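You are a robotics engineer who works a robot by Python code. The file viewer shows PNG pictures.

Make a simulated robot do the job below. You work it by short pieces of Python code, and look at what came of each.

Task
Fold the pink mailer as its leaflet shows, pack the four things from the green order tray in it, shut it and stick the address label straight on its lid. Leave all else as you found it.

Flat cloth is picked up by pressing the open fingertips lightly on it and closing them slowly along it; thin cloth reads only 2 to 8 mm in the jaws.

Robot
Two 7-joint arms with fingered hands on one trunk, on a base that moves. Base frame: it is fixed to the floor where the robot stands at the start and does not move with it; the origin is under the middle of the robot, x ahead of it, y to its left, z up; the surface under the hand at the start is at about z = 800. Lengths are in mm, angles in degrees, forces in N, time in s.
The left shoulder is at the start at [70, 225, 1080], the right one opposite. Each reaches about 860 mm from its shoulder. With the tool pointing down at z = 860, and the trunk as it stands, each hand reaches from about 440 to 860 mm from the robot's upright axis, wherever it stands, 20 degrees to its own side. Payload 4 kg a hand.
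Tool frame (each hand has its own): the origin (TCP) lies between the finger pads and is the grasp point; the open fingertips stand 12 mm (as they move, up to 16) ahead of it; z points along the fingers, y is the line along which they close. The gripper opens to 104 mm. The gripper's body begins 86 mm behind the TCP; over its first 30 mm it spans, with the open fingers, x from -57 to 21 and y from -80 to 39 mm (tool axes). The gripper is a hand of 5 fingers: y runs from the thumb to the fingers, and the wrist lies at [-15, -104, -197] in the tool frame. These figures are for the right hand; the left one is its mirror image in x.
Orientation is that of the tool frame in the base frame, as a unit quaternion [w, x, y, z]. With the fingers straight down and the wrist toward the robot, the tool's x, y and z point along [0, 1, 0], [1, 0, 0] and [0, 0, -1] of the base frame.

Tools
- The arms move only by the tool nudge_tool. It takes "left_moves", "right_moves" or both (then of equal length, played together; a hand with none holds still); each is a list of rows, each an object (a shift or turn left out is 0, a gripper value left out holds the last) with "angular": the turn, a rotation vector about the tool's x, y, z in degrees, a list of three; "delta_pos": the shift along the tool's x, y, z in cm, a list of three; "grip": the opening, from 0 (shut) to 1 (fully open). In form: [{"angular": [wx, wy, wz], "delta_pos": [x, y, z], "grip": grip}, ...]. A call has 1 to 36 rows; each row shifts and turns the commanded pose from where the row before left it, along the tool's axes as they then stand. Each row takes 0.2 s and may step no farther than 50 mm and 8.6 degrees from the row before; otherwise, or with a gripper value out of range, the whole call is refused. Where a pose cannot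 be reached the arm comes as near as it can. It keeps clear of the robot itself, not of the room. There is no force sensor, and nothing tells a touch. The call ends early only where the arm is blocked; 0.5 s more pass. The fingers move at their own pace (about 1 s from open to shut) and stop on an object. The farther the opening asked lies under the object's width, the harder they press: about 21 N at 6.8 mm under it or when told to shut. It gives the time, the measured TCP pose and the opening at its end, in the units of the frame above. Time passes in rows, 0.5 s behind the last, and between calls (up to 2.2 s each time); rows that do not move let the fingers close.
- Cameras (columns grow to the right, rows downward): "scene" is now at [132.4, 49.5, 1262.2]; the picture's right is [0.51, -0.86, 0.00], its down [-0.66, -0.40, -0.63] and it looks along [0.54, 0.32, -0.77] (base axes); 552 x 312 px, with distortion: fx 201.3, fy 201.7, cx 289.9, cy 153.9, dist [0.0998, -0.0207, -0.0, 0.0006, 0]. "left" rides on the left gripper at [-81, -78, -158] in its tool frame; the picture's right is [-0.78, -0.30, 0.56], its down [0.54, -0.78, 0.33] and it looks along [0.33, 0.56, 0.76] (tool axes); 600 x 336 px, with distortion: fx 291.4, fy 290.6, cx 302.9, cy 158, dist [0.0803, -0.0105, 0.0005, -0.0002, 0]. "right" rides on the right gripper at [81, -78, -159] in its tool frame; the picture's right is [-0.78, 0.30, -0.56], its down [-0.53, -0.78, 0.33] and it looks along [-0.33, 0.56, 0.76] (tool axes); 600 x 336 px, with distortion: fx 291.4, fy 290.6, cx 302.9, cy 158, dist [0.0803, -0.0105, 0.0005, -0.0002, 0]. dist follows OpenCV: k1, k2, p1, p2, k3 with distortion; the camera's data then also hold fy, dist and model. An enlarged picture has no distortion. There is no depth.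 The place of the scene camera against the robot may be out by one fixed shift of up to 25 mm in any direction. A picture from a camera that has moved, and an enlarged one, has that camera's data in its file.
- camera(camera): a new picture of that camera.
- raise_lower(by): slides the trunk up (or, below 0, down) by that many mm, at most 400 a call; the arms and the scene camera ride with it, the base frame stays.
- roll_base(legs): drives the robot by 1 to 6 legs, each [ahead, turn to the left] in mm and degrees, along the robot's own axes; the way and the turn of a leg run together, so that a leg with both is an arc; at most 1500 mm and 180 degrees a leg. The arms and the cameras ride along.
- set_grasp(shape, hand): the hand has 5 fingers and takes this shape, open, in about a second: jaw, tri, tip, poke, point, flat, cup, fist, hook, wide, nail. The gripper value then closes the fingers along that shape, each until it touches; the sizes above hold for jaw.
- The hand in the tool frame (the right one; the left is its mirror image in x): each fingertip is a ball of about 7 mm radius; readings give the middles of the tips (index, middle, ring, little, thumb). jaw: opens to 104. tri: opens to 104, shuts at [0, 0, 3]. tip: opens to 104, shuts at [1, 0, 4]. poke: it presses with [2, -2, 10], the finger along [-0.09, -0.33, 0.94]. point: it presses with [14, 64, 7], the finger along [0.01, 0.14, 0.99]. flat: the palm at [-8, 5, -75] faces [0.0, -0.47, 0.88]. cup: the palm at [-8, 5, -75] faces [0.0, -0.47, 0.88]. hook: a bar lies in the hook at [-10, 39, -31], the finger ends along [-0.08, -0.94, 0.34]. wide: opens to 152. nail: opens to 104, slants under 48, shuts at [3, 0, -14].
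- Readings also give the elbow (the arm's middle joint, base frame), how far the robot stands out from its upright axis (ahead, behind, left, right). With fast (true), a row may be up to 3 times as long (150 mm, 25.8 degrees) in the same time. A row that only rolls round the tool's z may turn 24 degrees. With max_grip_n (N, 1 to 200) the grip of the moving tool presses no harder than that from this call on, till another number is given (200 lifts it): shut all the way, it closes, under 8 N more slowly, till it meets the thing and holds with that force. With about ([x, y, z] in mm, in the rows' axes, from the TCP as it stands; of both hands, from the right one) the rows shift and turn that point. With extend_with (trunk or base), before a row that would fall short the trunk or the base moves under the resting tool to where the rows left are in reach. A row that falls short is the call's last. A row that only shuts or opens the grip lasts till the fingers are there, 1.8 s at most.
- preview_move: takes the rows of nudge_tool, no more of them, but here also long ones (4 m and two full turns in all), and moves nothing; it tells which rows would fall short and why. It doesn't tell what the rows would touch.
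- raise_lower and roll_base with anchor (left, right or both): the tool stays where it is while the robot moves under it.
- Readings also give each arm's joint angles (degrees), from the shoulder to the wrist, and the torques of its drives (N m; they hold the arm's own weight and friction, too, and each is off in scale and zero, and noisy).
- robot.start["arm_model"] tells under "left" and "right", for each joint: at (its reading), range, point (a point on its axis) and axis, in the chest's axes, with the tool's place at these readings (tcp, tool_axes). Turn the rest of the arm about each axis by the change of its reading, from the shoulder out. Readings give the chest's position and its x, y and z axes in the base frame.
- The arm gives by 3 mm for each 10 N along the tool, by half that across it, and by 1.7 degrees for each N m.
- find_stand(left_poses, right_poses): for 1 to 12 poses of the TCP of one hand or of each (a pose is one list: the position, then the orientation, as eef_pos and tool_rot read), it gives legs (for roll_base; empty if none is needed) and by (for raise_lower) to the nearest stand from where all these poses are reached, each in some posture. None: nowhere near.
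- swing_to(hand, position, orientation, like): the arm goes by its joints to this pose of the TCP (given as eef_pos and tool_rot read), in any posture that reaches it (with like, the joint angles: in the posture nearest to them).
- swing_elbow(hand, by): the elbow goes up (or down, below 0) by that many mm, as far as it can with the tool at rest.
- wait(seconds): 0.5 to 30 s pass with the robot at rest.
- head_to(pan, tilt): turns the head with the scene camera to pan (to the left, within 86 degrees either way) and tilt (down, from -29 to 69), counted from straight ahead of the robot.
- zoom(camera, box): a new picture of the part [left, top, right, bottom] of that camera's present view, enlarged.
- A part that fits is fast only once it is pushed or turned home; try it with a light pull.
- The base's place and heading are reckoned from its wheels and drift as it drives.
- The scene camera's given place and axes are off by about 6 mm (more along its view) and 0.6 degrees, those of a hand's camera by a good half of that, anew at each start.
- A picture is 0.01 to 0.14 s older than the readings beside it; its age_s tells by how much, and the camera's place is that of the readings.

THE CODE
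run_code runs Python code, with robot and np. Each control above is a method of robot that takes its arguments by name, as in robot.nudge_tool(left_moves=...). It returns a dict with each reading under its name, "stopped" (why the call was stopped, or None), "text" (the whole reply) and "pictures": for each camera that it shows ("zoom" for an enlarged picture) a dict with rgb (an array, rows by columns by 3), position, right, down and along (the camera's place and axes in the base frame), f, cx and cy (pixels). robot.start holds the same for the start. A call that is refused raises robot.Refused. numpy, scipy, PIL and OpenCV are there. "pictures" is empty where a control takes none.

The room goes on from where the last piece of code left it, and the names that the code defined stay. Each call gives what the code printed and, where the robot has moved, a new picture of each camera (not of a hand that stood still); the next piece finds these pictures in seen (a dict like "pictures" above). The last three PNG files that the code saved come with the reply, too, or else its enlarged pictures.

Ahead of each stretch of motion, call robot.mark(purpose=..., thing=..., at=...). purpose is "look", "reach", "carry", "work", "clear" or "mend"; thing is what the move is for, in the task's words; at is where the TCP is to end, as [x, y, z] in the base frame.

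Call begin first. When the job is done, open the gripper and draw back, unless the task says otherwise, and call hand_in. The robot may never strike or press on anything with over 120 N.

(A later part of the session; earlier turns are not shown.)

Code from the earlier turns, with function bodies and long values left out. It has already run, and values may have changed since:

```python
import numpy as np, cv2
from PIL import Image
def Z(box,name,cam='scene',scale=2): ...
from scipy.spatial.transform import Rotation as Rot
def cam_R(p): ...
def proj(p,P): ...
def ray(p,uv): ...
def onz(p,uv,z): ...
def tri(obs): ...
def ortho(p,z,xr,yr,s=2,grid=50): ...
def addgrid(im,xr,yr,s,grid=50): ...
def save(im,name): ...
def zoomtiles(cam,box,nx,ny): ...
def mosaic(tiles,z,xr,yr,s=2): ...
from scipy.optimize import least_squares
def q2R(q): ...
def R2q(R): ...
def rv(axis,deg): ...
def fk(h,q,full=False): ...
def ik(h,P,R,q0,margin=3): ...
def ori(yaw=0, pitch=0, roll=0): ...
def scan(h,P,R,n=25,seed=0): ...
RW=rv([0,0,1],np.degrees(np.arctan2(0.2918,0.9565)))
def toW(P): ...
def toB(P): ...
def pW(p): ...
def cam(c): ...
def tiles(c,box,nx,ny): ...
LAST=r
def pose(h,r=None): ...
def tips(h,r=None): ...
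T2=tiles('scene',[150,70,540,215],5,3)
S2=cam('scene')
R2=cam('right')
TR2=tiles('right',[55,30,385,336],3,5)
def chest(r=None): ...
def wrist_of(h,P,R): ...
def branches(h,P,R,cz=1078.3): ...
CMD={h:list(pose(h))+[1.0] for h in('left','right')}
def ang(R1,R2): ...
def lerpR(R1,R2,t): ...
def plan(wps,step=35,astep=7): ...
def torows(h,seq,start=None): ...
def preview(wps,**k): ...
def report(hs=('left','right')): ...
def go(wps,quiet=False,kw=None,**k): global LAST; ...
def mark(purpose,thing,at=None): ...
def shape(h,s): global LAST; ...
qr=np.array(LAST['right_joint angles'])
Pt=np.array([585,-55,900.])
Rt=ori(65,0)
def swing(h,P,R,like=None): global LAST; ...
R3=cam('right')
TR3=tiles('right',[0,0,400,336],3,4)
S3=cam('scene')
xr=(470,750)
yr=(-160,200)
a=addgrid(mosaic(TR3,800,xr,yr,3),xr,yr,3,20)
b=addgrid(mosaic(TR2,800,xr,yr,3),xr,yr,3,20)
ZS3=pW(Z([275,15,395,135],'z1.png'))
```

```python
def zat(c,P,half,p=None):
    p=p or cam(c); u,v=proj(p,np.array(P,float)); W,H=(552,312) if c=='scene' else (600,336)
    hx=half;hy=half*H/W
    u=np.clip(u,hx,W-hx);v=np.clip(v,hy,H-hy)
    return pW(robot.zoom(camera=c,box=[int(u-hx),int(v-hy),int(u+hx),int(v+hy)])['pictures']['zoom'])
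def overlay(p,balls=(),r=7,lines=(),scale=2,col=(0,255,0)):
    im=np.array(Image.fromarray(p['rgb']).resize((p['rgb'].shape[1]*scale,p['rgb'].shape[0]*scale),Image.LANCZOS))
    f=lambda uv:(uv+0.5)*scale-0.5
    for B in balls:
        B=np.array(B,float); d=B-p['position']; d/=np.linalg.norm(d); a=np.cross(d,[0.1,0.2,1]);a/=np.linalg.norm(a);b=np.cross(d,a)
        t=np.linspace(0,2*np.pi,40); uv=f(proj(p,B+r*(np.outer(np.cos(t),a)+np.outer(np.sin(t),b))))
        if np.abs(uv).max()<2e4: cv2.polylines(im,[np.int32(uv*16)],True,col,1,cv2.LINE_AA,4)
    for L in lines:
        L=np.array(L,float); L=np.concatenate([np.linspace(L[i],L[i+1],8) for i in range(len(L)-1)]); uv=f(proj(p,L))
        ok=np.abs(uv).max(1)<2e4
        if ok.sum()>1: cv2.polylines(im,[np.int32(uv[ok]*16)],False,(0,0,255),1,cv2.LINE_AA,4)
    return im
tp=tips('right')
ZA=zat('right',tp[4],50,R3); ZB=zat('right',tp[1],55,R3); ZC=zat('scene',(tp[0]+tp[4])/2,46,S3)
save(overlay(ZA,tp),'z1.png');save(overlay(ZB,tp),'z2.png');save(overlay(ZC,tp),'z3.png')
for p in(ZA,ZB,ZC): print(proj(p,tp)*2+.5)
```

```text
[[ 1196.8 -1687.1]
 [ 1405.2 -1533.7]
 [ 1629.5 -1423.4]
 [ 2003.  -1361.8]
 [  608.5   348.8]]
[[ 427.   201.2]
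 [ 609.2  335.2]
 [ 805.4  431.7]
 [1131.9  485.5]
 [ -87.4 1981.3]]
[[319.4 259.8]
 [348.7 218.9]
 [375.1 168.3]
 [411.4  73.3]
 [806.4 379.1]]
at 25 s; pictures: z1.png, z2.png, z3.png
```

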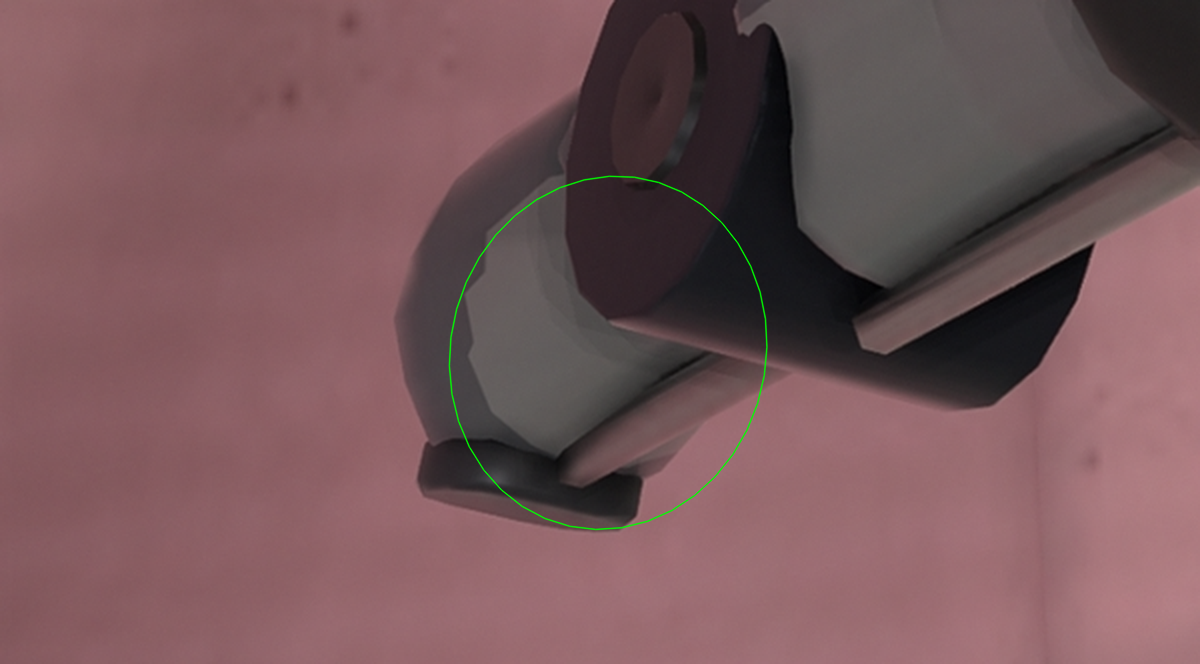

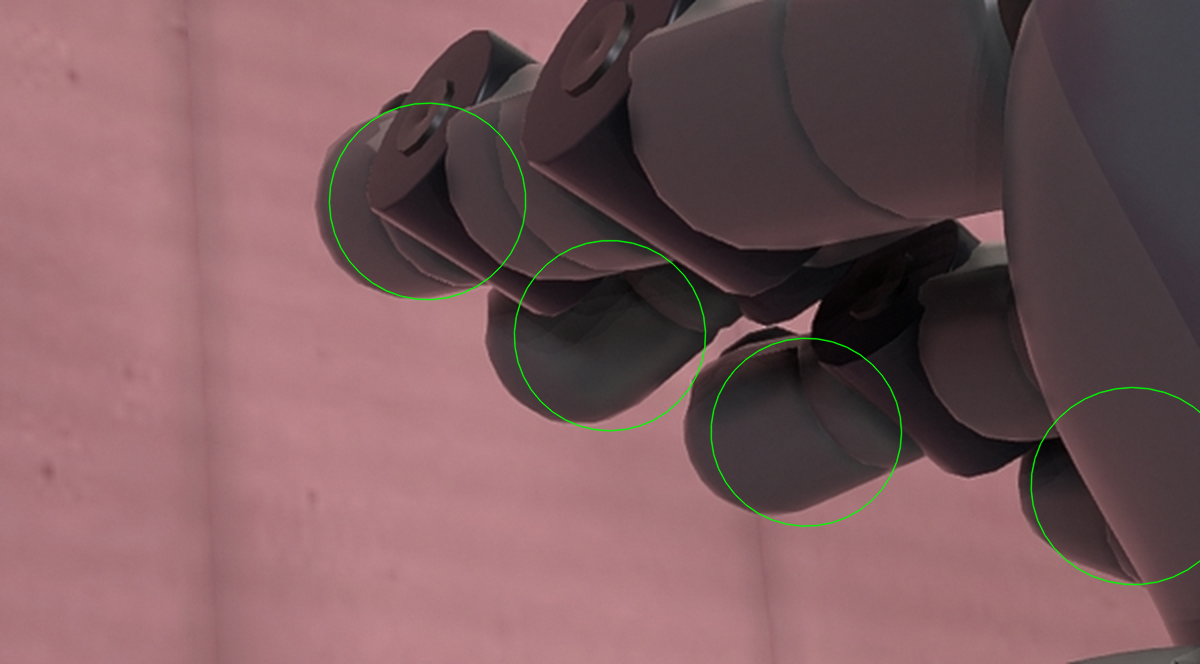

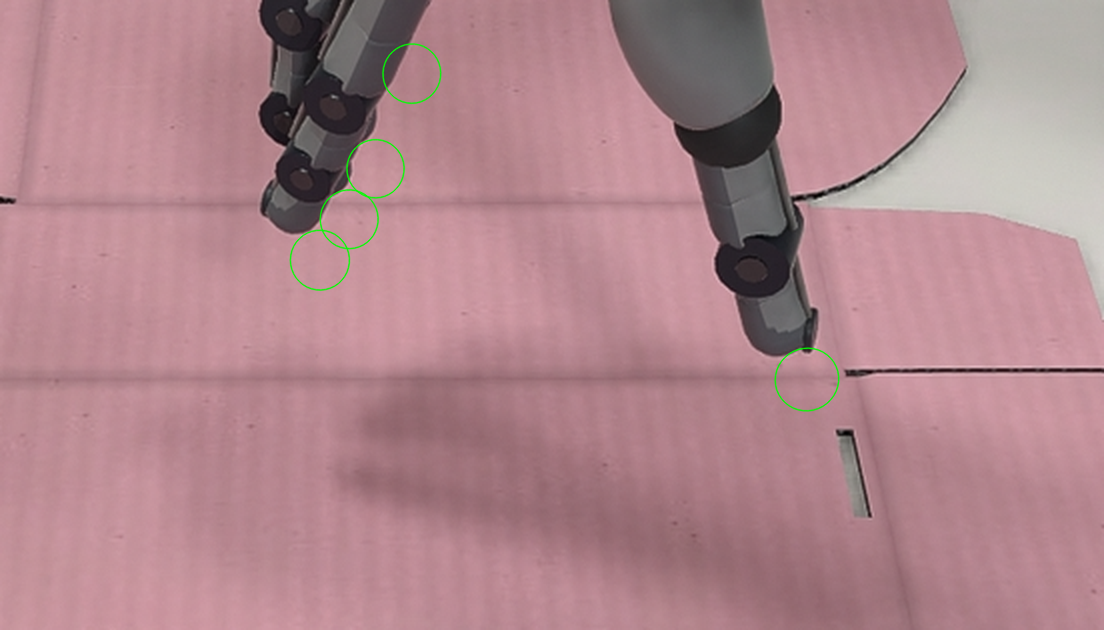

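```python
CAL={c:np.zeros(6) for c in('scene','left','right')}
def cal(p,c,e=None):
    e=CAL[c] if e is None else e; q=dict(p); R=cam_R(p)
    q['position']=p['position']+e[:3]@R; R2_=Rot.from_rotvec(np.radians(e[3:])).as_matrix()@R
    q['right'],q['down'],q['along']=R2_; return q
def o2uv(p,rc,xr,yr,s,z=800): return proj(p,np.array([xr[1]-rc[1]/s,yr[1]-rc[0]/s,z]))
OBS=[]  # (cam, pic, uv, name or xyz, sigma mm)
A=((470,750),(-160,200),3); B=((370,1000),(-350,320),2)
for nm,a,b in [('sLB1',(306,364),(312,341)),('sLB2',(320,466),(326.5,443)),('sLF1',(306.5,625.5),(313.5,603.5)),('sLF2',(321,727.5),(327.5,705.5)),('eLB',(64,115),(74.5,92)),('k1',(545,360),(551,335)),('k2',(885,474),(889,449)),('k3',(897,488),(902,462)),('k4',(422,688),(428,666)),('k5',(127,505),(137,483))]:
    OBS+= [('right',R3,o2uv(R3,a,*A),nm,.3),('right',R2,o2uv(R2,b,*A),nm,.4)]
for nm,a in [('sLB1',(437,698)),('sLB2',(446,767)),('sLF1',(437.5,876)),('sLF2',(447,945)),('eLB',(275,529)),('k1',(598,693)),('k3',(838,780))]: OBS.append(('scene',S2,o2uv(S2,a,*B),nm,.5))
for nm,a,b in [('wL',(307.5,227),(321,260)),('fl',(98,666),(115,696)),('fl2',(100.5,979),(118,1004)),('fr2',(1273.5,974),(1265,1000)),('eRF',(1096,1110),(1092,1132)),('eLF',(279,1113),(293,1136)),('lidR',(921,162),(925,197)),('lidL',(447,162),(458.5,198)),('sRB',(935,696.5),(937,727))]:
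    OBS+=[('scene',S2,o2uv(S2,a,*B),nm,.6),('right',R2,o2uv(R2,b,*B),nm,.6)]
h2=lambda uv:(np.array(uv,float)-.5)/2
OBS.append(('right',ZA,h2((555,318)),tp[4],.8))
for i,uv in enumerate([(414,201),(581,328),(780,421),(1120,483)]): OBS.append(('right',ZB,h2(uv),tp[i],.8))
OBS+=[('scene',ZC,h2((295,204)),tp[0],.7),('scene',ZC,h2((778,323)),tp[4],.7)]
ZPRI=[802,10.]
def bundle():
    names=sorted({o[3] for o in OBS if isinstance(o[3],str)}); cs=list(CAL)
    x0=[CAL[c] for c in cs]+[[802.]]+[next(onz(o[1],o[2],802)[:2] for o in OBS if isinstance(o[3],str) and o[3]==n) for n in names]
    x0=np.concatenate(x0)
    def f(x):
        r=[(x[18]-ZPRI[0])/ZPRI[1]]
        for i,c in enumerate(cs): r+=list(x[6*i:6*i+3]/(12 if c=='scene' else 2.5))+list(x[6*i+3:6*i+6]/(.5 if c=='scene' else .3))
        for c,p,uv,t,s in OBS:
            i=cs.index(c); q=cal(p,c,x[6*i:6*i+6])
            if isinstance(t,str): j=19+2*names.index(t); X=np.array([x[j],x[j+1],x[18]])
            else: X=t
            r+=list((proj(q,X)-uv)/p['f']*((X-q['position'])@q['along'])/s)
        return np.array(r)
    s=least_squares(f,x0)
    for i,c in enumerate(cs): CAL[c]=s.x[6*i:6*i+6]; print(c,np.round(CAL[c],2).tolist())
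    cov=np.linalg.inv(s.jac.T@s.jac)
    print('z',s.x[18],'+-',cov[18,18]**.5,'rms',np.sqrt(np.mean(s.fun[19:]**2)),'max',np.abs(s.fun[19:]).max())
    return {n:np.array([s.x[19+2*j],s.x[20+2*j],s.x[18]]) for j,n in enumerate(names)}
F=bundle()
for k,v in F.items(): print(k,v)
```

```text
scene [5.54, 8.99, -1.28, 0.43, -0.06, -0.03]
left [0.0, -0.0, -0.0, -0.0, -0.0, -0.0]
right [2.85, -2.33, -1.37, 0.93, 0.27, 0.33]
z 802.4905764656309 +- 0.6998887004635954 rms 0.48490420503304293 max 1.6492450435398855
eLB [709.3 171.  802.5]
eLF [426.3 170.7 802.5]
eRF [ 427.4 -229.5  802.5]
fl [643.6 258.  802.5]
fl2 [491.9 257.6 802.5]
fr2 [ 493.3 -315.9  802.5]
k1 [630.   14.2 802.5]
k2 [592.7 -98.4 802.5]
k3 [ 588.1 -102.5  802.5]
k4 [521.3  55.  802.5]
k5 [581.5 151.  802.5]
lidL [885.9  87.4 802.5]
lidR [ 886.5 -142.7  802.5]
sLB1 [628.2  92.8 802.5]
sLB2 [594.6  88.3 802.5]
sLF1 [541.9  92.8 802.5]
sLF2 [508.3  88.2 802.5]
sRB [ 628.4 -150.2  802.5]
wL [855.4 155.2 802.5]
at 25 s; pictures: none, as the robot has not moved
```

```python
def camc(c): return cal(cam(c),c)
def tilesc(c,box,nx,ny): return [cal(t,c) for t in tiles(c,box,nx,ny)]
def zc(c,P,half,p=None):
    p=p or (cal(pW(seen[c]),c) if c in seen else camc(c)); return cal(zat(c,P,half,p),c)
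C=np.array([568.3,-28.8,802.5])
xr=(380,990);yr=(-330,280)
save(addgrid(mosaic([cal(t,'scene') for t in T2],802.5,xr,yr,2),xr,yr,2),'o1.png')
wp=[dict(left=((430,330,930),ori(-5,12),0.6),right=((580,-62,830),ori(70,0),1.0)),dict(left=((410,50,850),ori(0,30),0.42))]
preview(wp)
```

```text
15 rows; left hand would fall short: row 7, 8, 9, 10, 11, 12, 13, 14, 15 (row 7: joint 4 at its end (1 is at the shoulder); short by 5.0 mm and 0.0 degrees; another posture of the arm reaches the last pose; with extend_with the robot looks for a place from which the rows are in reach)
left fingertips at the last pose, as now bent (base frame): [[322.0, 150.0, 878.0], [246.0, 136.0, 890.0], [234.0, 149.0, 895.0], [226.0, 159.0, 900.0], [224.0, 120.0, 819.0]]
right fingertips at the last pose, as now bent (base frame): [[465.0, 136.0, 827.0], [482.0, 136.0, 826.0], [499.0, 135.0, 830.0], [514.0, 132.0, 849.0], [465.0, 19.0, 828.0]]
at 27 s; pictures: scene, o1.png
```

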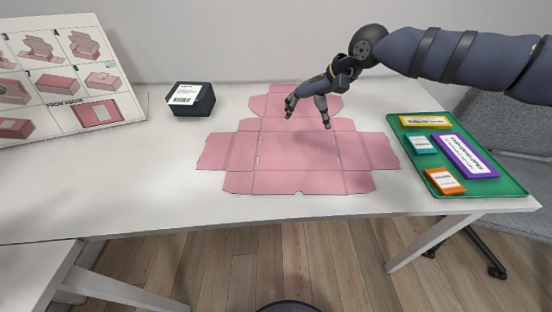

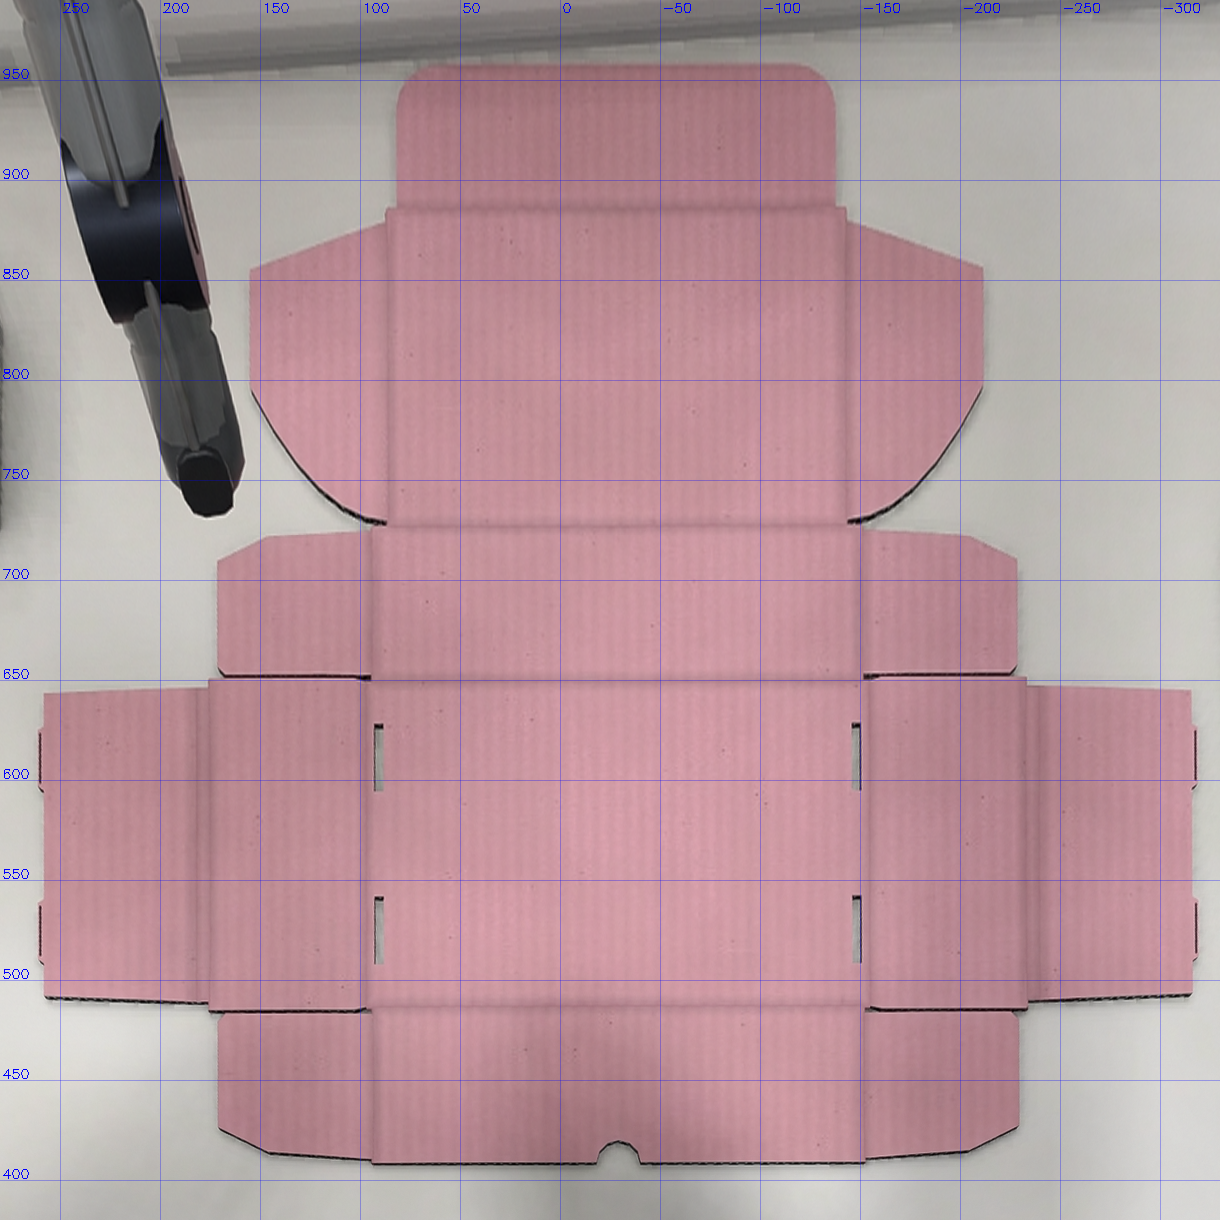

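```python
wp=[dict(left=((470,370,975),ori(0,2),0.8),right=((583,-58,865),ori(68,0),1.0)),
    dict(left=((490,230,905),ori(0,10),0.55),right=((580,-62,835),ori(70,0),1.0)),
    dict(left=((465,105,865),ori(0,20),0.40),right=((580,-62,822),ori(70,0),1.0)),
    dict(left=((418,45,838),ori(0,30),0.40),right=((580,-62,817),ori(70,0),1.0),step=25)]
preview(wp)
```

```text
18 rows; left hand would fall short: row 14, 15, 16, 17, 18 (row 14: joint 1, 2 at its end (1 is at the shoulder); short by 10.0 mm and 1.0 degrees; another posture of the arm reaches the last pose; with extend_with the robot looks for a place from which the rows are in reach)
left fingertips at the last pose, as now bent (base frame): [[331.0, 147.0, 866.0], [255.0, 133.0, 878.0], [243.0, 146.0, 883.0], [235.0, 157.0, 888.0], [234.0, 117.0, 807.0]]
right fingertips at the last pose, as now bent (base frame): [[465.0, 136.0, 814.0], [482.0, 136.0, 813.0], [499.0, 135.0, 817.0], [514.0, 132.0, 836.0], [465.0, 19.0, 815.0]]
at 29 s; pictures: scene
```

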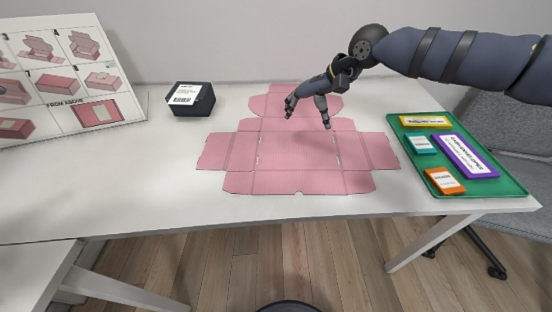

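```python
def simq(h,wps,every=2,**k):
    pl=plan(wps,**k)[h]; q=np.array(LAST[h+'_joint angles'])
    for i,(P,R,g) in enumerate(pl):
        q,e=ik(h,P-chest(),R,q,1)
        if i%every==0 or i==len(pl)-1: print(i,P,q,'e%.0f'%e,'elb',fk(h,q,True)[2][3]+chest())
def pv(wps,**k):
    pl=plan(wps,**k); n=len(next(iter(pl.values())))
    kk=int(np.ceil(n/36)); idx=list(range(kk-1,n,kk))
    if idx[-1]!=n-1: idx.append(n-1)
    r=robot.preview_move(**{h+'_moves':torows(h,[pl[h][i] for i in idx[-36:]]) for h in pl})
    t=[l for l in r['text'].split('\n') if 'fingertips' not in l]; print(n,'rows;',' | '.join(t)[:700]); return r
simq('left',wp)
for mid in [(520,330,930),(560,300,960),(500,350,880)]:
  for end in [((418,45,838),ori(0,30)),((418,60,838),ori(-20,25)),((418,45,838),ori(0,20))]:
    w=[dict(left=(mid,ori(0,0),0.8)),dict(left=((520,130,870),ori(0,10),0.55)),dict(left=end+(0.4,))]
    print(mid,end[0],end=' ');r=pv(w)
print(r.keys())
```

```text
0 [ 411.9  444.6 1043.2] [-11.8  83.3  49.6 116.5  86.2 -92.1  21.4] e0 elb [  77.2  554.1 1052.1]
2 [ 441.   407.3 1009.1] [-16.5  87.7  43.3 120.5  83.  -80.8  29.3] e0 elb [  83.4  554.8 1074. ]
4 [470. 370. 975.] [-23.7  95.9  38.5 122.5  78.8 -68.2  39.4] e0 elb [ 102.3  551.4 1113.7]
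6 [478. 314. 947.] [-31.2 104.   37.5 129.3  68.2 -59.9  57.4] e0 elb [ 130.2  541.8 1147.4]
8 [486. 258. 919.] [-42.2 114.7  40.5 133.6  53.9 -57.   78.9] e0 elb [ 181.2  518.8 1178.1]
10 [483.8 198.8 895. ] [-53.6 126.2  45.9 137.4  39.9 -63.3  99.5] e0 elb [ 243.7  482.2 1188.7]
12 [471.2 136.2 875. ] [-63.9 140.4  51.  139.8  30.4 -76.7 116.2] e0 elb [ 311.9  422.9 1182.3]
14 [453.2  90.  858.2] [-65.  146.   48.9 142.1  24.3 -78.4 124.5] e26 elb [ 330.3  396.5 1184.6]
16 [429.8  60.  844.8] [-65.  146.   47.4 143.   20.2 -74.7 126.2] e59 elb [ 330.3  396.8 1184.2]
17 [418.  45. 838.] [-65.  146.   46.7 143.   18.2 -72.3 126.8] e77 elb [ 330.3  396.9 1184. ]
(520, 330, 930) (418, 45, 838) 17 rows; left hand would fall short: row 15, 16, 17 (row 15: joint 1, 2 at its end (1 is at the shoulder); short by 34.0 mm and 5.0 degrees; another posture of the arm reaches the last pose; with extend_with the robot looks for a place from which the rows are in reach)
(520, 330, 930) (418, 60, 838) 17 rows; left hand would fall short: row 16, 17 (row 16: joint 1, 2 at its end (1 is at the shoulder); short by 21.0 mm and 4.0 degrees; the last pose is in reach with the trunk moved by 50.0 mm; with extend_with the robot looks for a place from which the rows are in reach)
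(520, 330, 930) (418, 45, 838) 17 rows; left hand would fall short: row 15, 16, 17 (row 15: joint 1, 2 at its end (1 is at the shoulder); short by 29.0 mm and 2.0 degrees; another posture of the arm reaches the last pose; with extend_with the robot looks for a place from which the rows are in reach)
(560, 300, 960) (418, 45, 838) 18 rows; left hand would fall short: row 16, 17, 18 (row 16: joint 1, 2 at its end (1 is at the shoulder); short by 34.0 mm and 5.0 degrees; another posture of the arm reaches the last pose; with extend_with the robot looks for a place from which the rows are in reach)
(560, 300, 960) (418, 60, 838) 18 rows; left hand would fall short: row 17, 18 (row 17: joint 1, 2 at its end (1 is at the shoulder); short by 21.0 mm and 4.0 degrees; the last pose is in reach with the trunk moved by 50.0 mm; with extend_with the robot looks for a place from which the rows are in reach)
(560, 300, 960) (418, 45, 838) 18 rows; left hand would fall short: row 16, 17, 18 (row 16: joint 1, 2 at its end (1 is at the shoulder); short by 29.0 mm and 2.0 degrees; another posture of the arm reaches the last pose; with extend_with the robot looks for a place from which the rows are in reach)
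(500, 350, 880) (418, 45, 838) 18 rows; left hand would fall short: row 16, 17, 18 (row 16: joint 1, 2 at its end (1 is at the shoulder); short by 34.0 mm and 5.0 degrees; another posture of the arm reaches the last pose; with extend_with the robot looks for a place from which the rows are in reach)
(500, 350, 880) (418, 60, 838) 18 rows; left hand would fall short: row 17, 18 (row 17: joint 1, 2 at its end (1 is at the shoulder); short by 21.0 mm and 4.0 degrees; the last pose is in reach with the trunk moved by 50.0 mm; with extend_with the robot looks for a place from which the rows are in reach)
(500, 350, 880) (418, 45, 838) 18 rows; left hand would fall short: row 16, 17, 18 (row 16: joint 1, 2 at its end (1 is at the shoulder); short by 29.0 mm and 2.0 degrees; another posture of the arm reaches the last pose; with extend_with the robot looks for a place from which the rows are in reach)
dict_keys(['stopped', 'text', 'left hand would fall short', 'left fingertips at the last pose, as now bent (base frame)', 'pictures'])
at 34 s; pictures: scene
```

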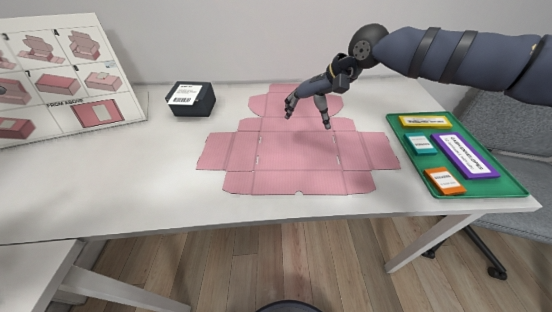

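```python
ql=np.array(LAST['left_joint angles'])
Pt=np.array([432,50,870.]);Rt=ori(0,24)
for q0 in ([50,35,-85,130,0,-100,80],[25,30,-60,135,-20,-90,60],[70,30,-105,135,0,-100,90]):
    q,e=ik('left',Pt-chest(),Rt,np.array(q0,float)); print(q,e,fk('left',q,True)[2][3]+chest())
    for t in np.linspace(0,1,7): 
        p,R,pts=fk('left',ql+(q-ql)*t,True); print('    ',p+chest(),pts[3]+chest())
```

```text
[  73.6   27.2  -93.5  140.3   11.9 -112.    97.7] 0.014509069493583254 [359.2 357.6 991. ]
     [ 397.7  461.8 1060.2] [  76.6  553.8 1049. ]
     [411.  445.9 966.9] [ 92.7 543.5 993.5]
     [433.1 384.8 896.4] [132.1 522.1 947.7]
     [454.7 295.3 858.4] [188.3 490.6 921.3]
     [464.1 197.7 849.9] [251.6 450.8 919.7]
     [455.3 111.  858.4] [311.6 405.5 944. ]
     [432.  50. 870.] [359.2 357.6 991. ]
[  32.4   17.3  -58.8  140.3  -17.  -110.1   53.1] 0.0014405281729926098 [249.4 306.6 812.6]
     [ 397.7  461.8 1060.2] [  76.6  553.8 1049. ]
     [405.4 473.5 953.4] [ 81.1 541.4 983.9]
     [416.8 438.5 865.2] [ 99.8 515.4 923.1]
     [434.2 365.8 809.2] [130.2 476.6 872.3]
     [451.1 267.2 792.6] [168.6 427.  835.6]
     [454.8 156.5 815.6] [210.  369.2 815.6]
     [432.  50. 870.] [249.4 306.6 812.6]
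[  73.7   27.2  -93.5  140.3   11.9 -112.    97.7] 0.0025197355649628837 [359.3 357.6 991.1]
     [ 397.7  461.8 1060.2] [  76.6  553.8 1049. ]
     [411.  445.9 966.9] [ 92.7 543.4 993.5]
     [433.1 384.8 896.4] [132.1 522.1 947.7]
     [454.8 295.2 858.4] [188.3 490.5 921.3]
     [464.1 197.6 849.9] [251.7 450.8 919.8]
     [455.3 110.9 858.4] [311.7 405.5 944.1]
     [432.  50. 870.] [359.3 357.6 991.1]
at 34 s; pictures: none, as the robot has not moved
```

```python
ch=chest()+[0,0,70]
for q0 in ([55,35,-80,130,0,-100,80],[40,30,-65,130,-20,-90,60]):
    q,e=ik('left',Pt-ch,Rt,np.array(q0,float)); print(q,e,fk('left',q,True)[2][3]+ch)
    for t in np.linspace(0,1,7): 
        p,R,pts=fk('left',ql+(q-ql)*t,True); print('    ',p+ch,pts[3]+ch)
    for P,a in [((425,45,822),(0,35)),((520,45,870),(0,0)),((560,45,860),(0,0)),((745,140,822),(-45,35)),((568,240,822),(-90,35))]:
        q,e=ik('left',np.array(P)-ch,ori(*a),q); print('  ->',P,q,round(e))
```

```text
[  49.7   29.3  -86.7  134.9  -10.  -104.9   84.5] 0.0008406218719709461 [296.9 368.5 955.8]
     [ 397.7  461.8 1130.2] [  76.6  553.8 1119. ]
     [ 412.5  465.2 1023.1] [  86.6  544.1 1064.3]
     [429.5 424.  933. ] [ 112.7  524.1 1014.5]
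     [448.5 348.2 872.6] [151.7 494.7 975.5]
     [462.3 251.1 846.1] [198.9 457.3 951.7]
     [460.  146.6 849.1] [249.1 414.4 945.1]
     [432.  50. 870.] [296.9 368.5 955.8]
  -> (425, 45, 822) [  44.7   28.8  -99.5  127.6  -32.3 -101.5   92.6] 0
  -> (520, 45, 870) [ 57.   25.1 -67.3 111.9  28.1 -95.7  69.8] 0
  -> (560, 45, 860) [ 58.2  23.5 -67.1 103.1  28.5 -89.8  66. ] 0
  -> (745, 140, 822) [ 70.8  31.2 -97.2  51.6   7.7  22.2  71.4] 0
  -> (568, 240, 822) [  73.1   43.7 -105.8   48.6   -4.7   78.    63.5] 0
[ 29.8  25.3 -68.5 134.9 -20.7 -99.8  65.6] 0.000530139733015054 [227.8 349.1 885.4]
     [ 397.7  461.8 1130.2] [  76.6  553.8 1119. ]
     [ 411.6  476.3 1019.5] [  81.1  543.4 1060.7]
     [424.  446.5 923.5] [  97.   521.8 1005.4]
     [439.4 378.5 855.7] [122.6 489.9 957.5]
     [453.8 281.4 823.9] [155.2 448.9 920.2]
     [456.1 166.8 830.3] [191.4 401.1 896. ]
     [432.  50. 870.] [227.8 349.1 885.4]
  -> (425, 45, 822) [ 24.5  28.7 -79.6 127.6 -41.8 -90.2  77.6] 0
  -> (520, 45, 870) [  42.5   16.8  -50.3  111.9   15.3 -101.9   54. ] 0
  -> (560, 45, 860) [ 44.7  15.6 -49.7 103.1  16.  -95.9  51.3] 0
  -> (745, 140, 822) [ 45.1  18.1 -25.   51.6  91.3 -41.8 -67.4] 0
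  -> (568, 240, 822) [ 43.1  31.8 -21.8  48.5 109.4 -95.3 -94.3] 0
at 34 s; pictures: none, as the robot has not moved
```

```python
mark('reach','front wall of the pink mailer',(420,45,840))
LAST=robot.raise_lower(by=70)
for h in CMD: CMD[h][0]=CMD[h][0]+[0,0,70]
report()
swing('left',(432,50,890),ori(0,24),[52,30,-87,135,-8,-105,85])
wp=[dict(left=((420,45,840),ori(0,30),0.40),right=((580,-62,818),ori(70,0),1.0),ease=True)]
r=pv(wp)
if not any('short' in k for k in r): go(wp)
print(LAST['left_fingertips'],tips('left'),tips('right'))
```

```text
left P [ 398.6  461.6 1130.9] err [ 1.2 -1.7  0.7] rot err [-0.1  0.1 -0.1] w 97.5 q [-10.8  82.6  53.2 114.   87.6 -96.7  18.1]
right P [585.3 -54.7 969. ] err [ 0.3  0.3 -1. ] rot err [0.  0.  0.1] w 103.7 q [  99.    33.5 -100.    87.5  107.2  -49.4  -15.8]
t 36.0 chest [   0.3    2.3 1147.3] stopped None
left P [432.5  49.2 890.9] err [ 0.5 -0.8  0.9] rot err [-0.3  0.1  0. ] w 97.5 q [  48.9   28.1  -82.6  136.7   -8.8 -107.1   81. ]
t 40.5 chest [   0.3    1.9 1148.9] stopped None
6 rows; every row is in reach
left P [419.5  45.1 840.4] err [-0.5  0.1  0.4] rot err [-0.   0.2  0.1] w 44.9 q [  43.6   28.6  -93.2  131.4  -25.4 -102.8   87.2]
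right P [579.9 -61.2 817.6] err [-0.1  0.8 -0.4] rot err [-0.3 -0.1 -0.2] w 103.7 q [  81.9   32.  -101.7   81.9  102.4  -39.   -28.6]
t 42.7 chest [  -0.6   -0.5 1151.7] stopped None
[[-0.6, 28.9, -14.1], [7.9, -2.3, -47.5], [25.2, -6.8, -55.2], [35.1, -8.1, -62.0], [-0.6, -31.3, -14.9]] [[437.6  44.6 867. ]
 [393.9  53.  880.5]
 [386.1  70.3 884.9]
 [381.6  80.2 890.1]
 [385.   44.5 837.7]] [[ 594.1   -4.2  814.4]
 [ 611.2   -9.8  813.7]
 [ 626.7  -15.1  817.6]
 [ 639.8  -22.6  836.6]
 [ 559.7 -116.9  816.1]]
at 43 s; pictures: scene, right, left
```

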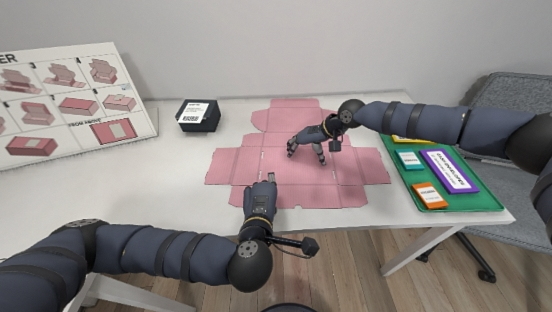

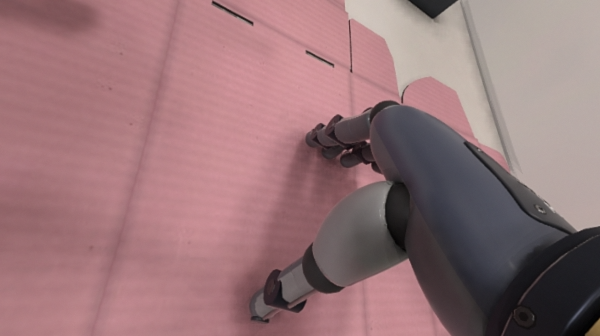

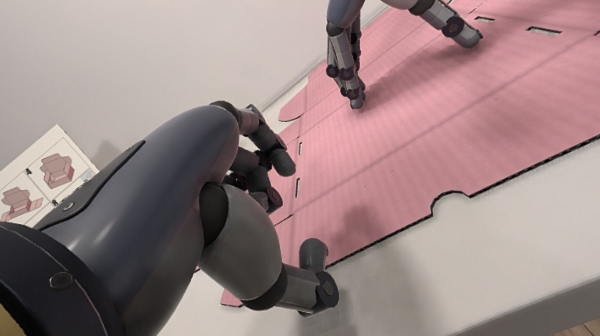

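```python
L4=cam('left'); tl=tips('left'); tr=tips('right')
ZA=zat('left',tl[4],55,L4); ZB=zat('left',tl[0],60,L4); ZC=zat('left',(tr[0]+tr[4])/2,85,L4)
save(overlay(ZA,tl),'z1.png');save(overlay(ZB,tl),'z2.png');save(overlay(ZC,tr),'z3.png')
for p,t in((ZA,tl),(ZB,tl),(ZC,tr)): print(proj(p,t)*2+.5)
print(L4['position'])
```

```text
[[ 307.8 -610.7]
 [ -79.  -214.7]
 [-433.8    7.1]
 [-687.5  105.8]
 [ 604.6  340.5]]
[[ 601.1  334.4]
 [ 252.6  691.3]
 [ -67.1  891.2]
 [-295.7  980.1]
 [ 868.6 1191.6]]
[[ 277.4  524. ]
 [ 294.1  472.7]
 [ 294.5  409.4]
 [ 260.2  278.1]
 [1028.6   93.7]]
[273.9 -35.4 938.6]
at 43 s; pictures: z1.png, z2.png, z3.png
```

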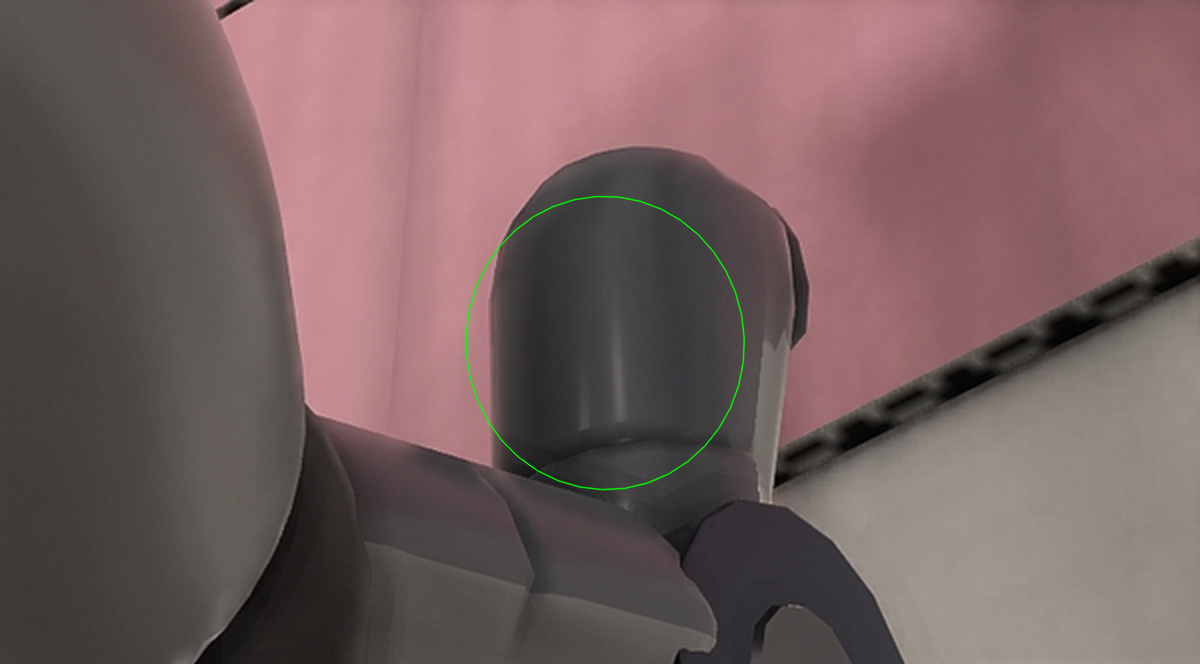

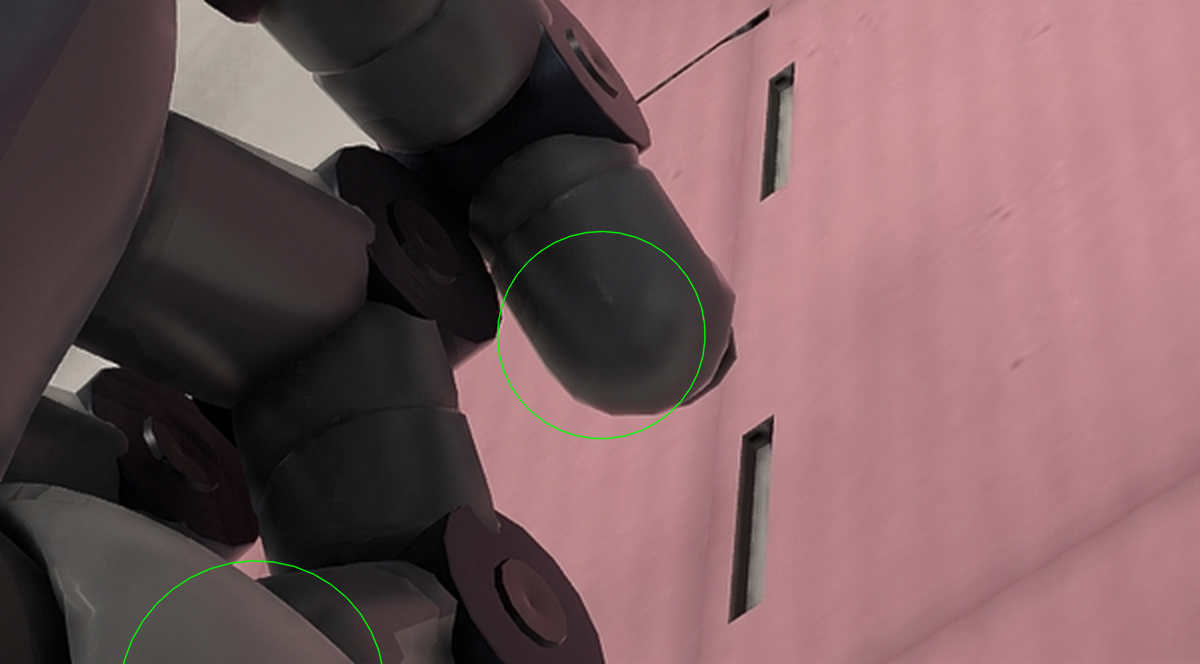

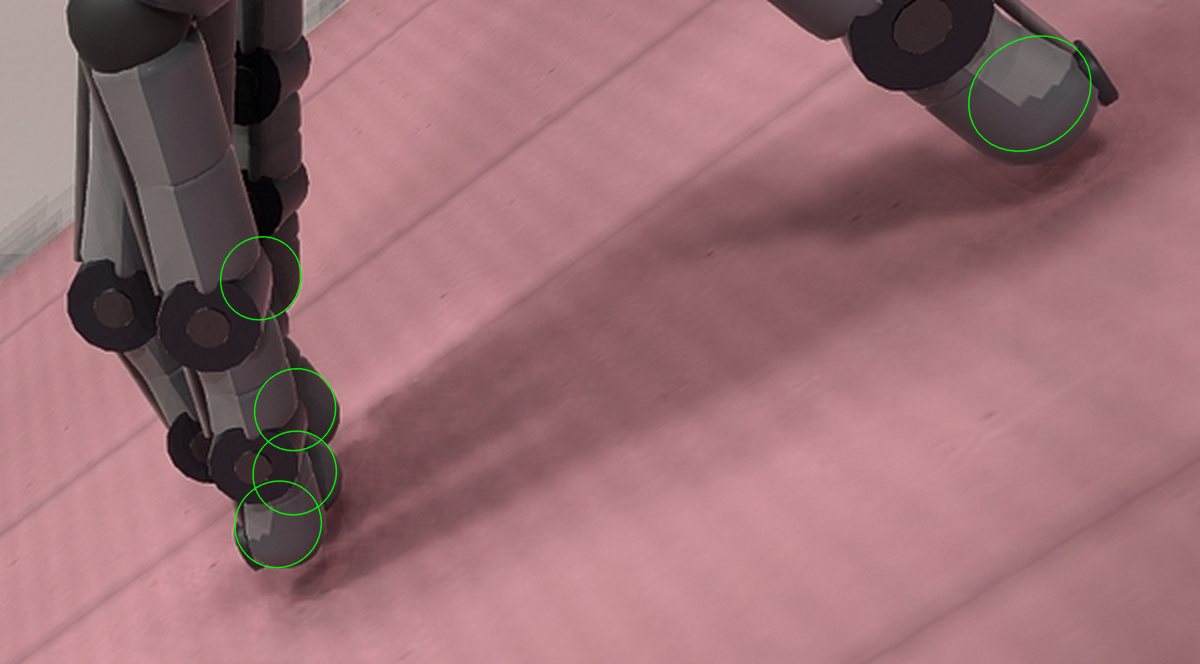

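```python
ZD=Z([230,215,390,325],'z1.png',cam='left'); ZD=pW(ZD)
ZE=pW(Z([190,85,350,215],'z2.png',cam='left'))
OBS+=[('left',ZA,h2((638,300)),tl[4],1.),('left',ZB,h2((632,310)),tl[0],1.),('left',ZC,h2((280,527)),tr[0],1.),('left',ZC,h2((1033,104)),tr[4],1.)]
TL4=tiles('left',[280,0,600,280],3,4)
xr=(380,750);yr=(-240,160)
save(addgrid(mosaic(TL4,802.5,xr,yr,3),xr,yr,3,20),'o1.png')
```

```text
at 43 s; pictures: z1.png, z2.png, o1.png
```

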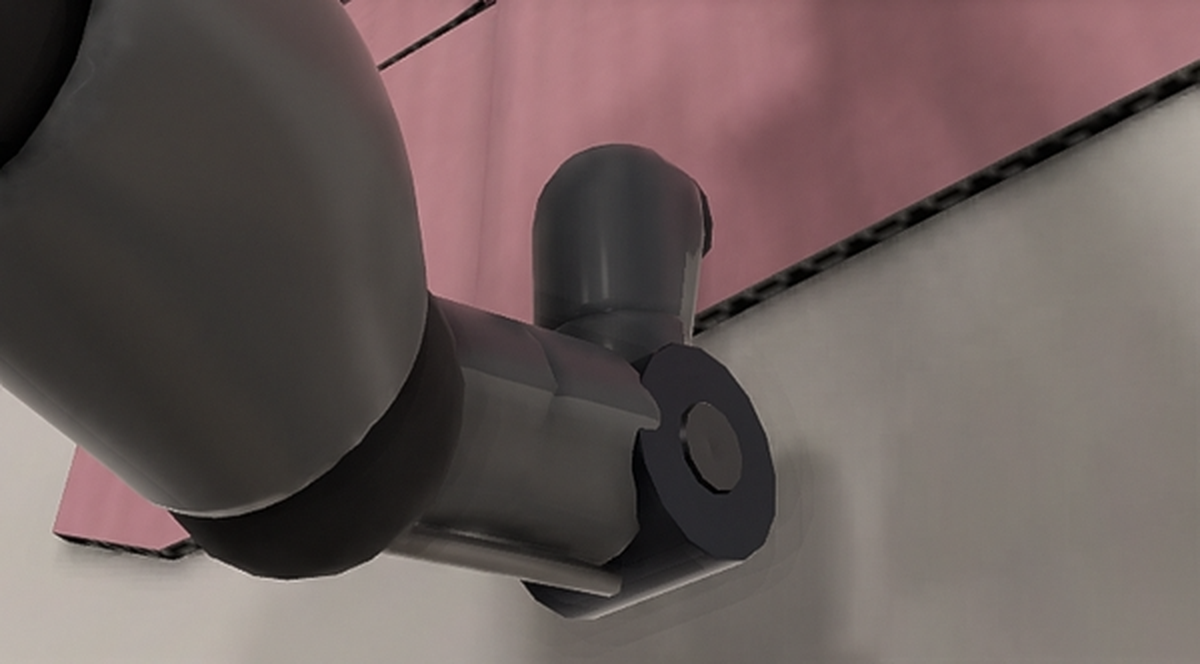

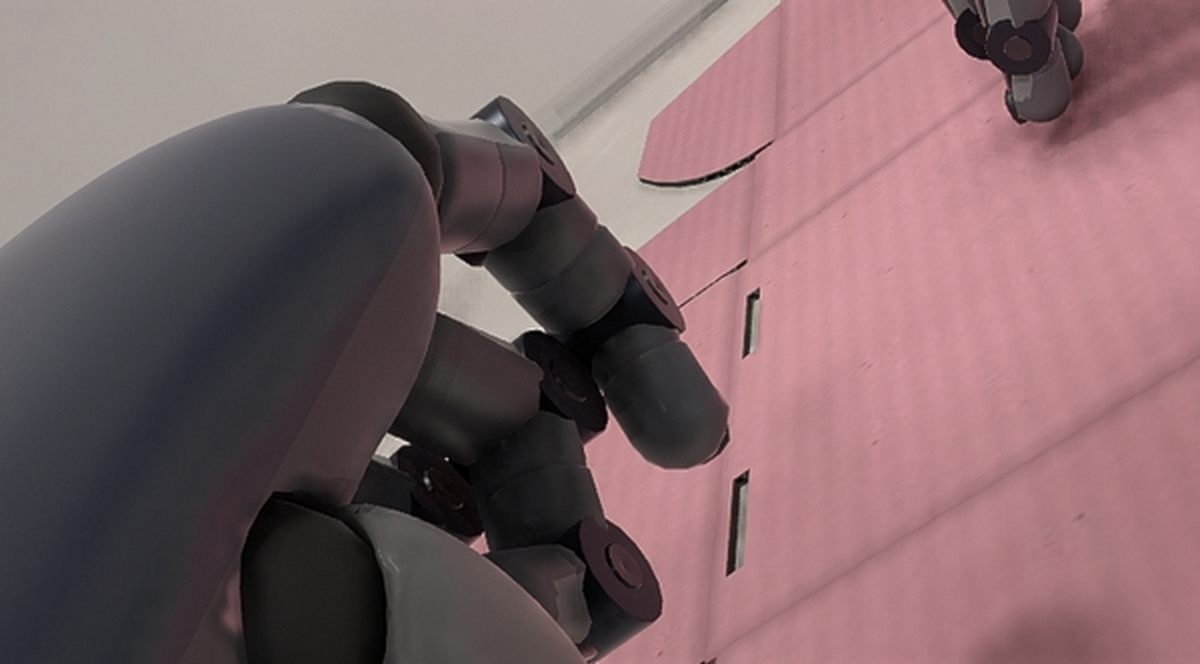

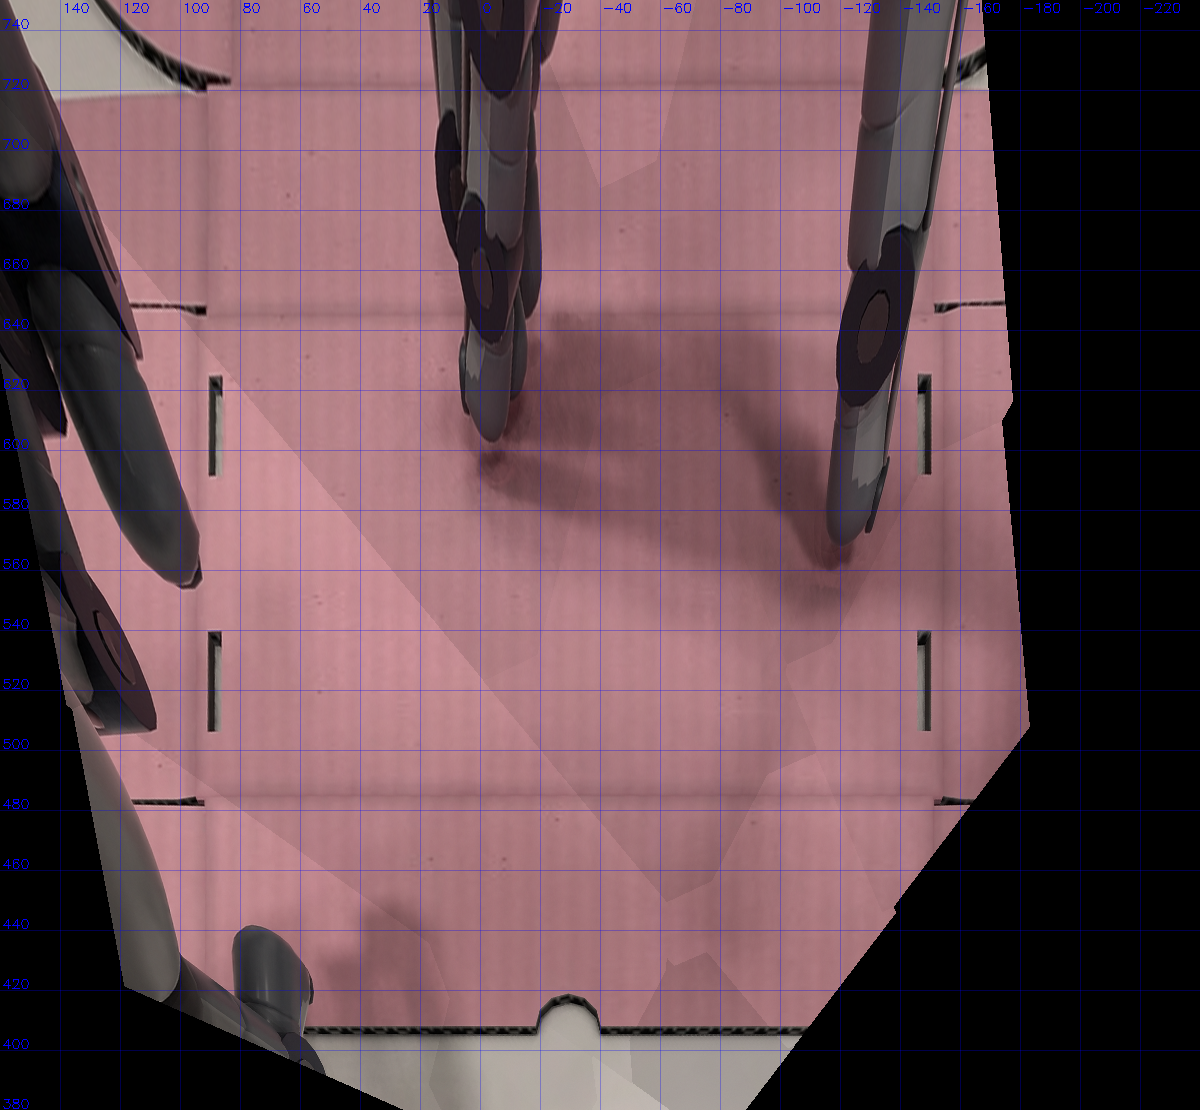

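```python
A=((380,750),(-240,160),3)
for nm,a in [('sLB1',(209,376)),('sLB2',(222,476)),('sLF1',(208,632)),('sLF2',(221.5,731)),('sRB',(931,374)),('k4',(319,691)),('k5',(160,766))][:6]: OBS.append(('left',L4,o2uv(L4,a,*A,z=802.5),nm,.4))
F=bundle()
def totool(h,p,uv,x):
    P,R=pose(h); o=(p['position']-P)@R; d=ray(p,uv)@R; return o+d*(x-o[0])/d[0]
zd=cal(ZD,'left'); ze=cal(ZE,'left')
print('ball',totool('left',zd,h2((617,232)),-0.6))
for x in(-7,-8,-9,-10): print('IP',x,totool('left',zd,h2((713,447)),x),'DIP',totool('left',ze,h2((657,287)),x+1),'PIP',totool('left',ze,h2((538,143)),x))
print('nail edge',totool('left',zd,h2((702,188)),-5),totool('left',zd,h2((708,252)),-5))
for k in('sLB1','sLF2','sRB','fl','fr2'): print(k,F[k])
```

```text
scene [4.86, 8.94, -2.56, 0.47, -0.12, -0.06]
left [-1.12, 0.99, -1.36, -0.16, 0.08, 0.01]
right [2.57, -2.69, -2.14, 1.0, 0.24, 0.31]
z 802.3895676589922 +- 0.48385339526369026 rms 0.49533750648690916 max 1.694504656098675
ball [ -0.6 -30.1 -13.3]
IP -7 [ -7.  -51.6 -21.1] DIP [ -6.   48.2 -15.9] PIP [ -7.   62.2 -36.9]
IP -8 [ -8. -52. -23.] DIP [ -7.   46.5 -17.9] PIP [ -8.   60.2 -38.6]
IP -9 [ -9.  -52.4 -24.9] DIP [ -8.   44.7 -19.8] PIP [ -9.   58.3 -40.3]
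IP -10 [-10.  -52.7 -26.8] DIP [ -9.   43.  -21.8] PIP [-10.   56.3 -42. ]
nail edge [ -5.  -26.7  -2.5] [ -5.  -33.3  -6. ]
sLB1 [628.   92.9 802.4]
sLF2 [507.9  88.4 802.4]
sRB [ 628.1 -150.8  802.4]
fl [643.6 258.3 802.4]
fr2 [ 492.6 -316.5  802.4]
at 43 s; pictures: none, as the robot has not moved
```

```python
NAIL=np.array([-0.6,-26.7,-3.])
def at(pt,R,off): return np.array(pt,float)-R@off
Rn=ori(0,12)
mark('reach','front wall of the pink mailer',at((400,45,799),Rn,NAIL))
go([dict(left=(at((398,45,810),Rn,NAIL),Rn,0.40),right=((580,-62,811),ori(70,1.2),1.0),ease=True),
    dict(left=(at((400,45,798.5),Rn,NAIL),Rn,0.40),right=((580,-62,807.5),ori(70,1.2),1.0),n=3)])
print(LAST['left_fingertips'],LAST['right_fingertips']);print(tips('left')[[0,4]],tips('right'))
print(LAST['left_joint torques'],LAST['right_joint torques'])
p=zc('left',tips('left')[4]+[10,-5,-5],55,camc('left')); save(overlay(p),'z1.png')
```

```text
left P [426.2  47.6 802.9] err [-0.5  2.   1.8] rot err [ 0.  -0.2  0.1] w 41.4 q [ 43.5  29.3 -83.5 126.5  -2.5 -96.9  84.1]
right P [580.1 -61.8 812.3] err [0.1 0.2 4.8] rot err [ 0.5 -0.2 -0.3] w 103.5 q [  80.1   32.6 -100.5   81.5  103.3  -37.7  -30.9]
t 44.6 chest [  -2.3    0.1 1151.3] stopped None
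[[-1.3, 28.7, -14.7], [9.1, -4.0, -47.0], [25.2, -6.8, -55.2], [36.7, -8.0, -61.0], [-0.8, -28.2, -14.3]] [[6.3, 58.4, 2.9], [-11.7, 59.0, 3.7], [-28.0, 59.4, -0.1], [-43.0, 56.8, -19.0], [0.2, -59.8, 1.3]]
[[451.2  46.3 823.3]
 [395.6  46.7 810.9]] [[ 594.5   -4.7  811.1]
 [ 611.6  -10.4  810.4]
 [ 627.   -15.8  814.2]
 [ 639.9  -24.   833. ]
 [ 559.2 -117.7  809.2]]
[11.24, -2.59, 4.66, 4.43, -0.83, 0.03, 0.08] [13.24, -1.65, 5.61, -0.14, -0.07, -0.15, -0.19]
at 45 s; pictures: scene, right, left, z1.png
```

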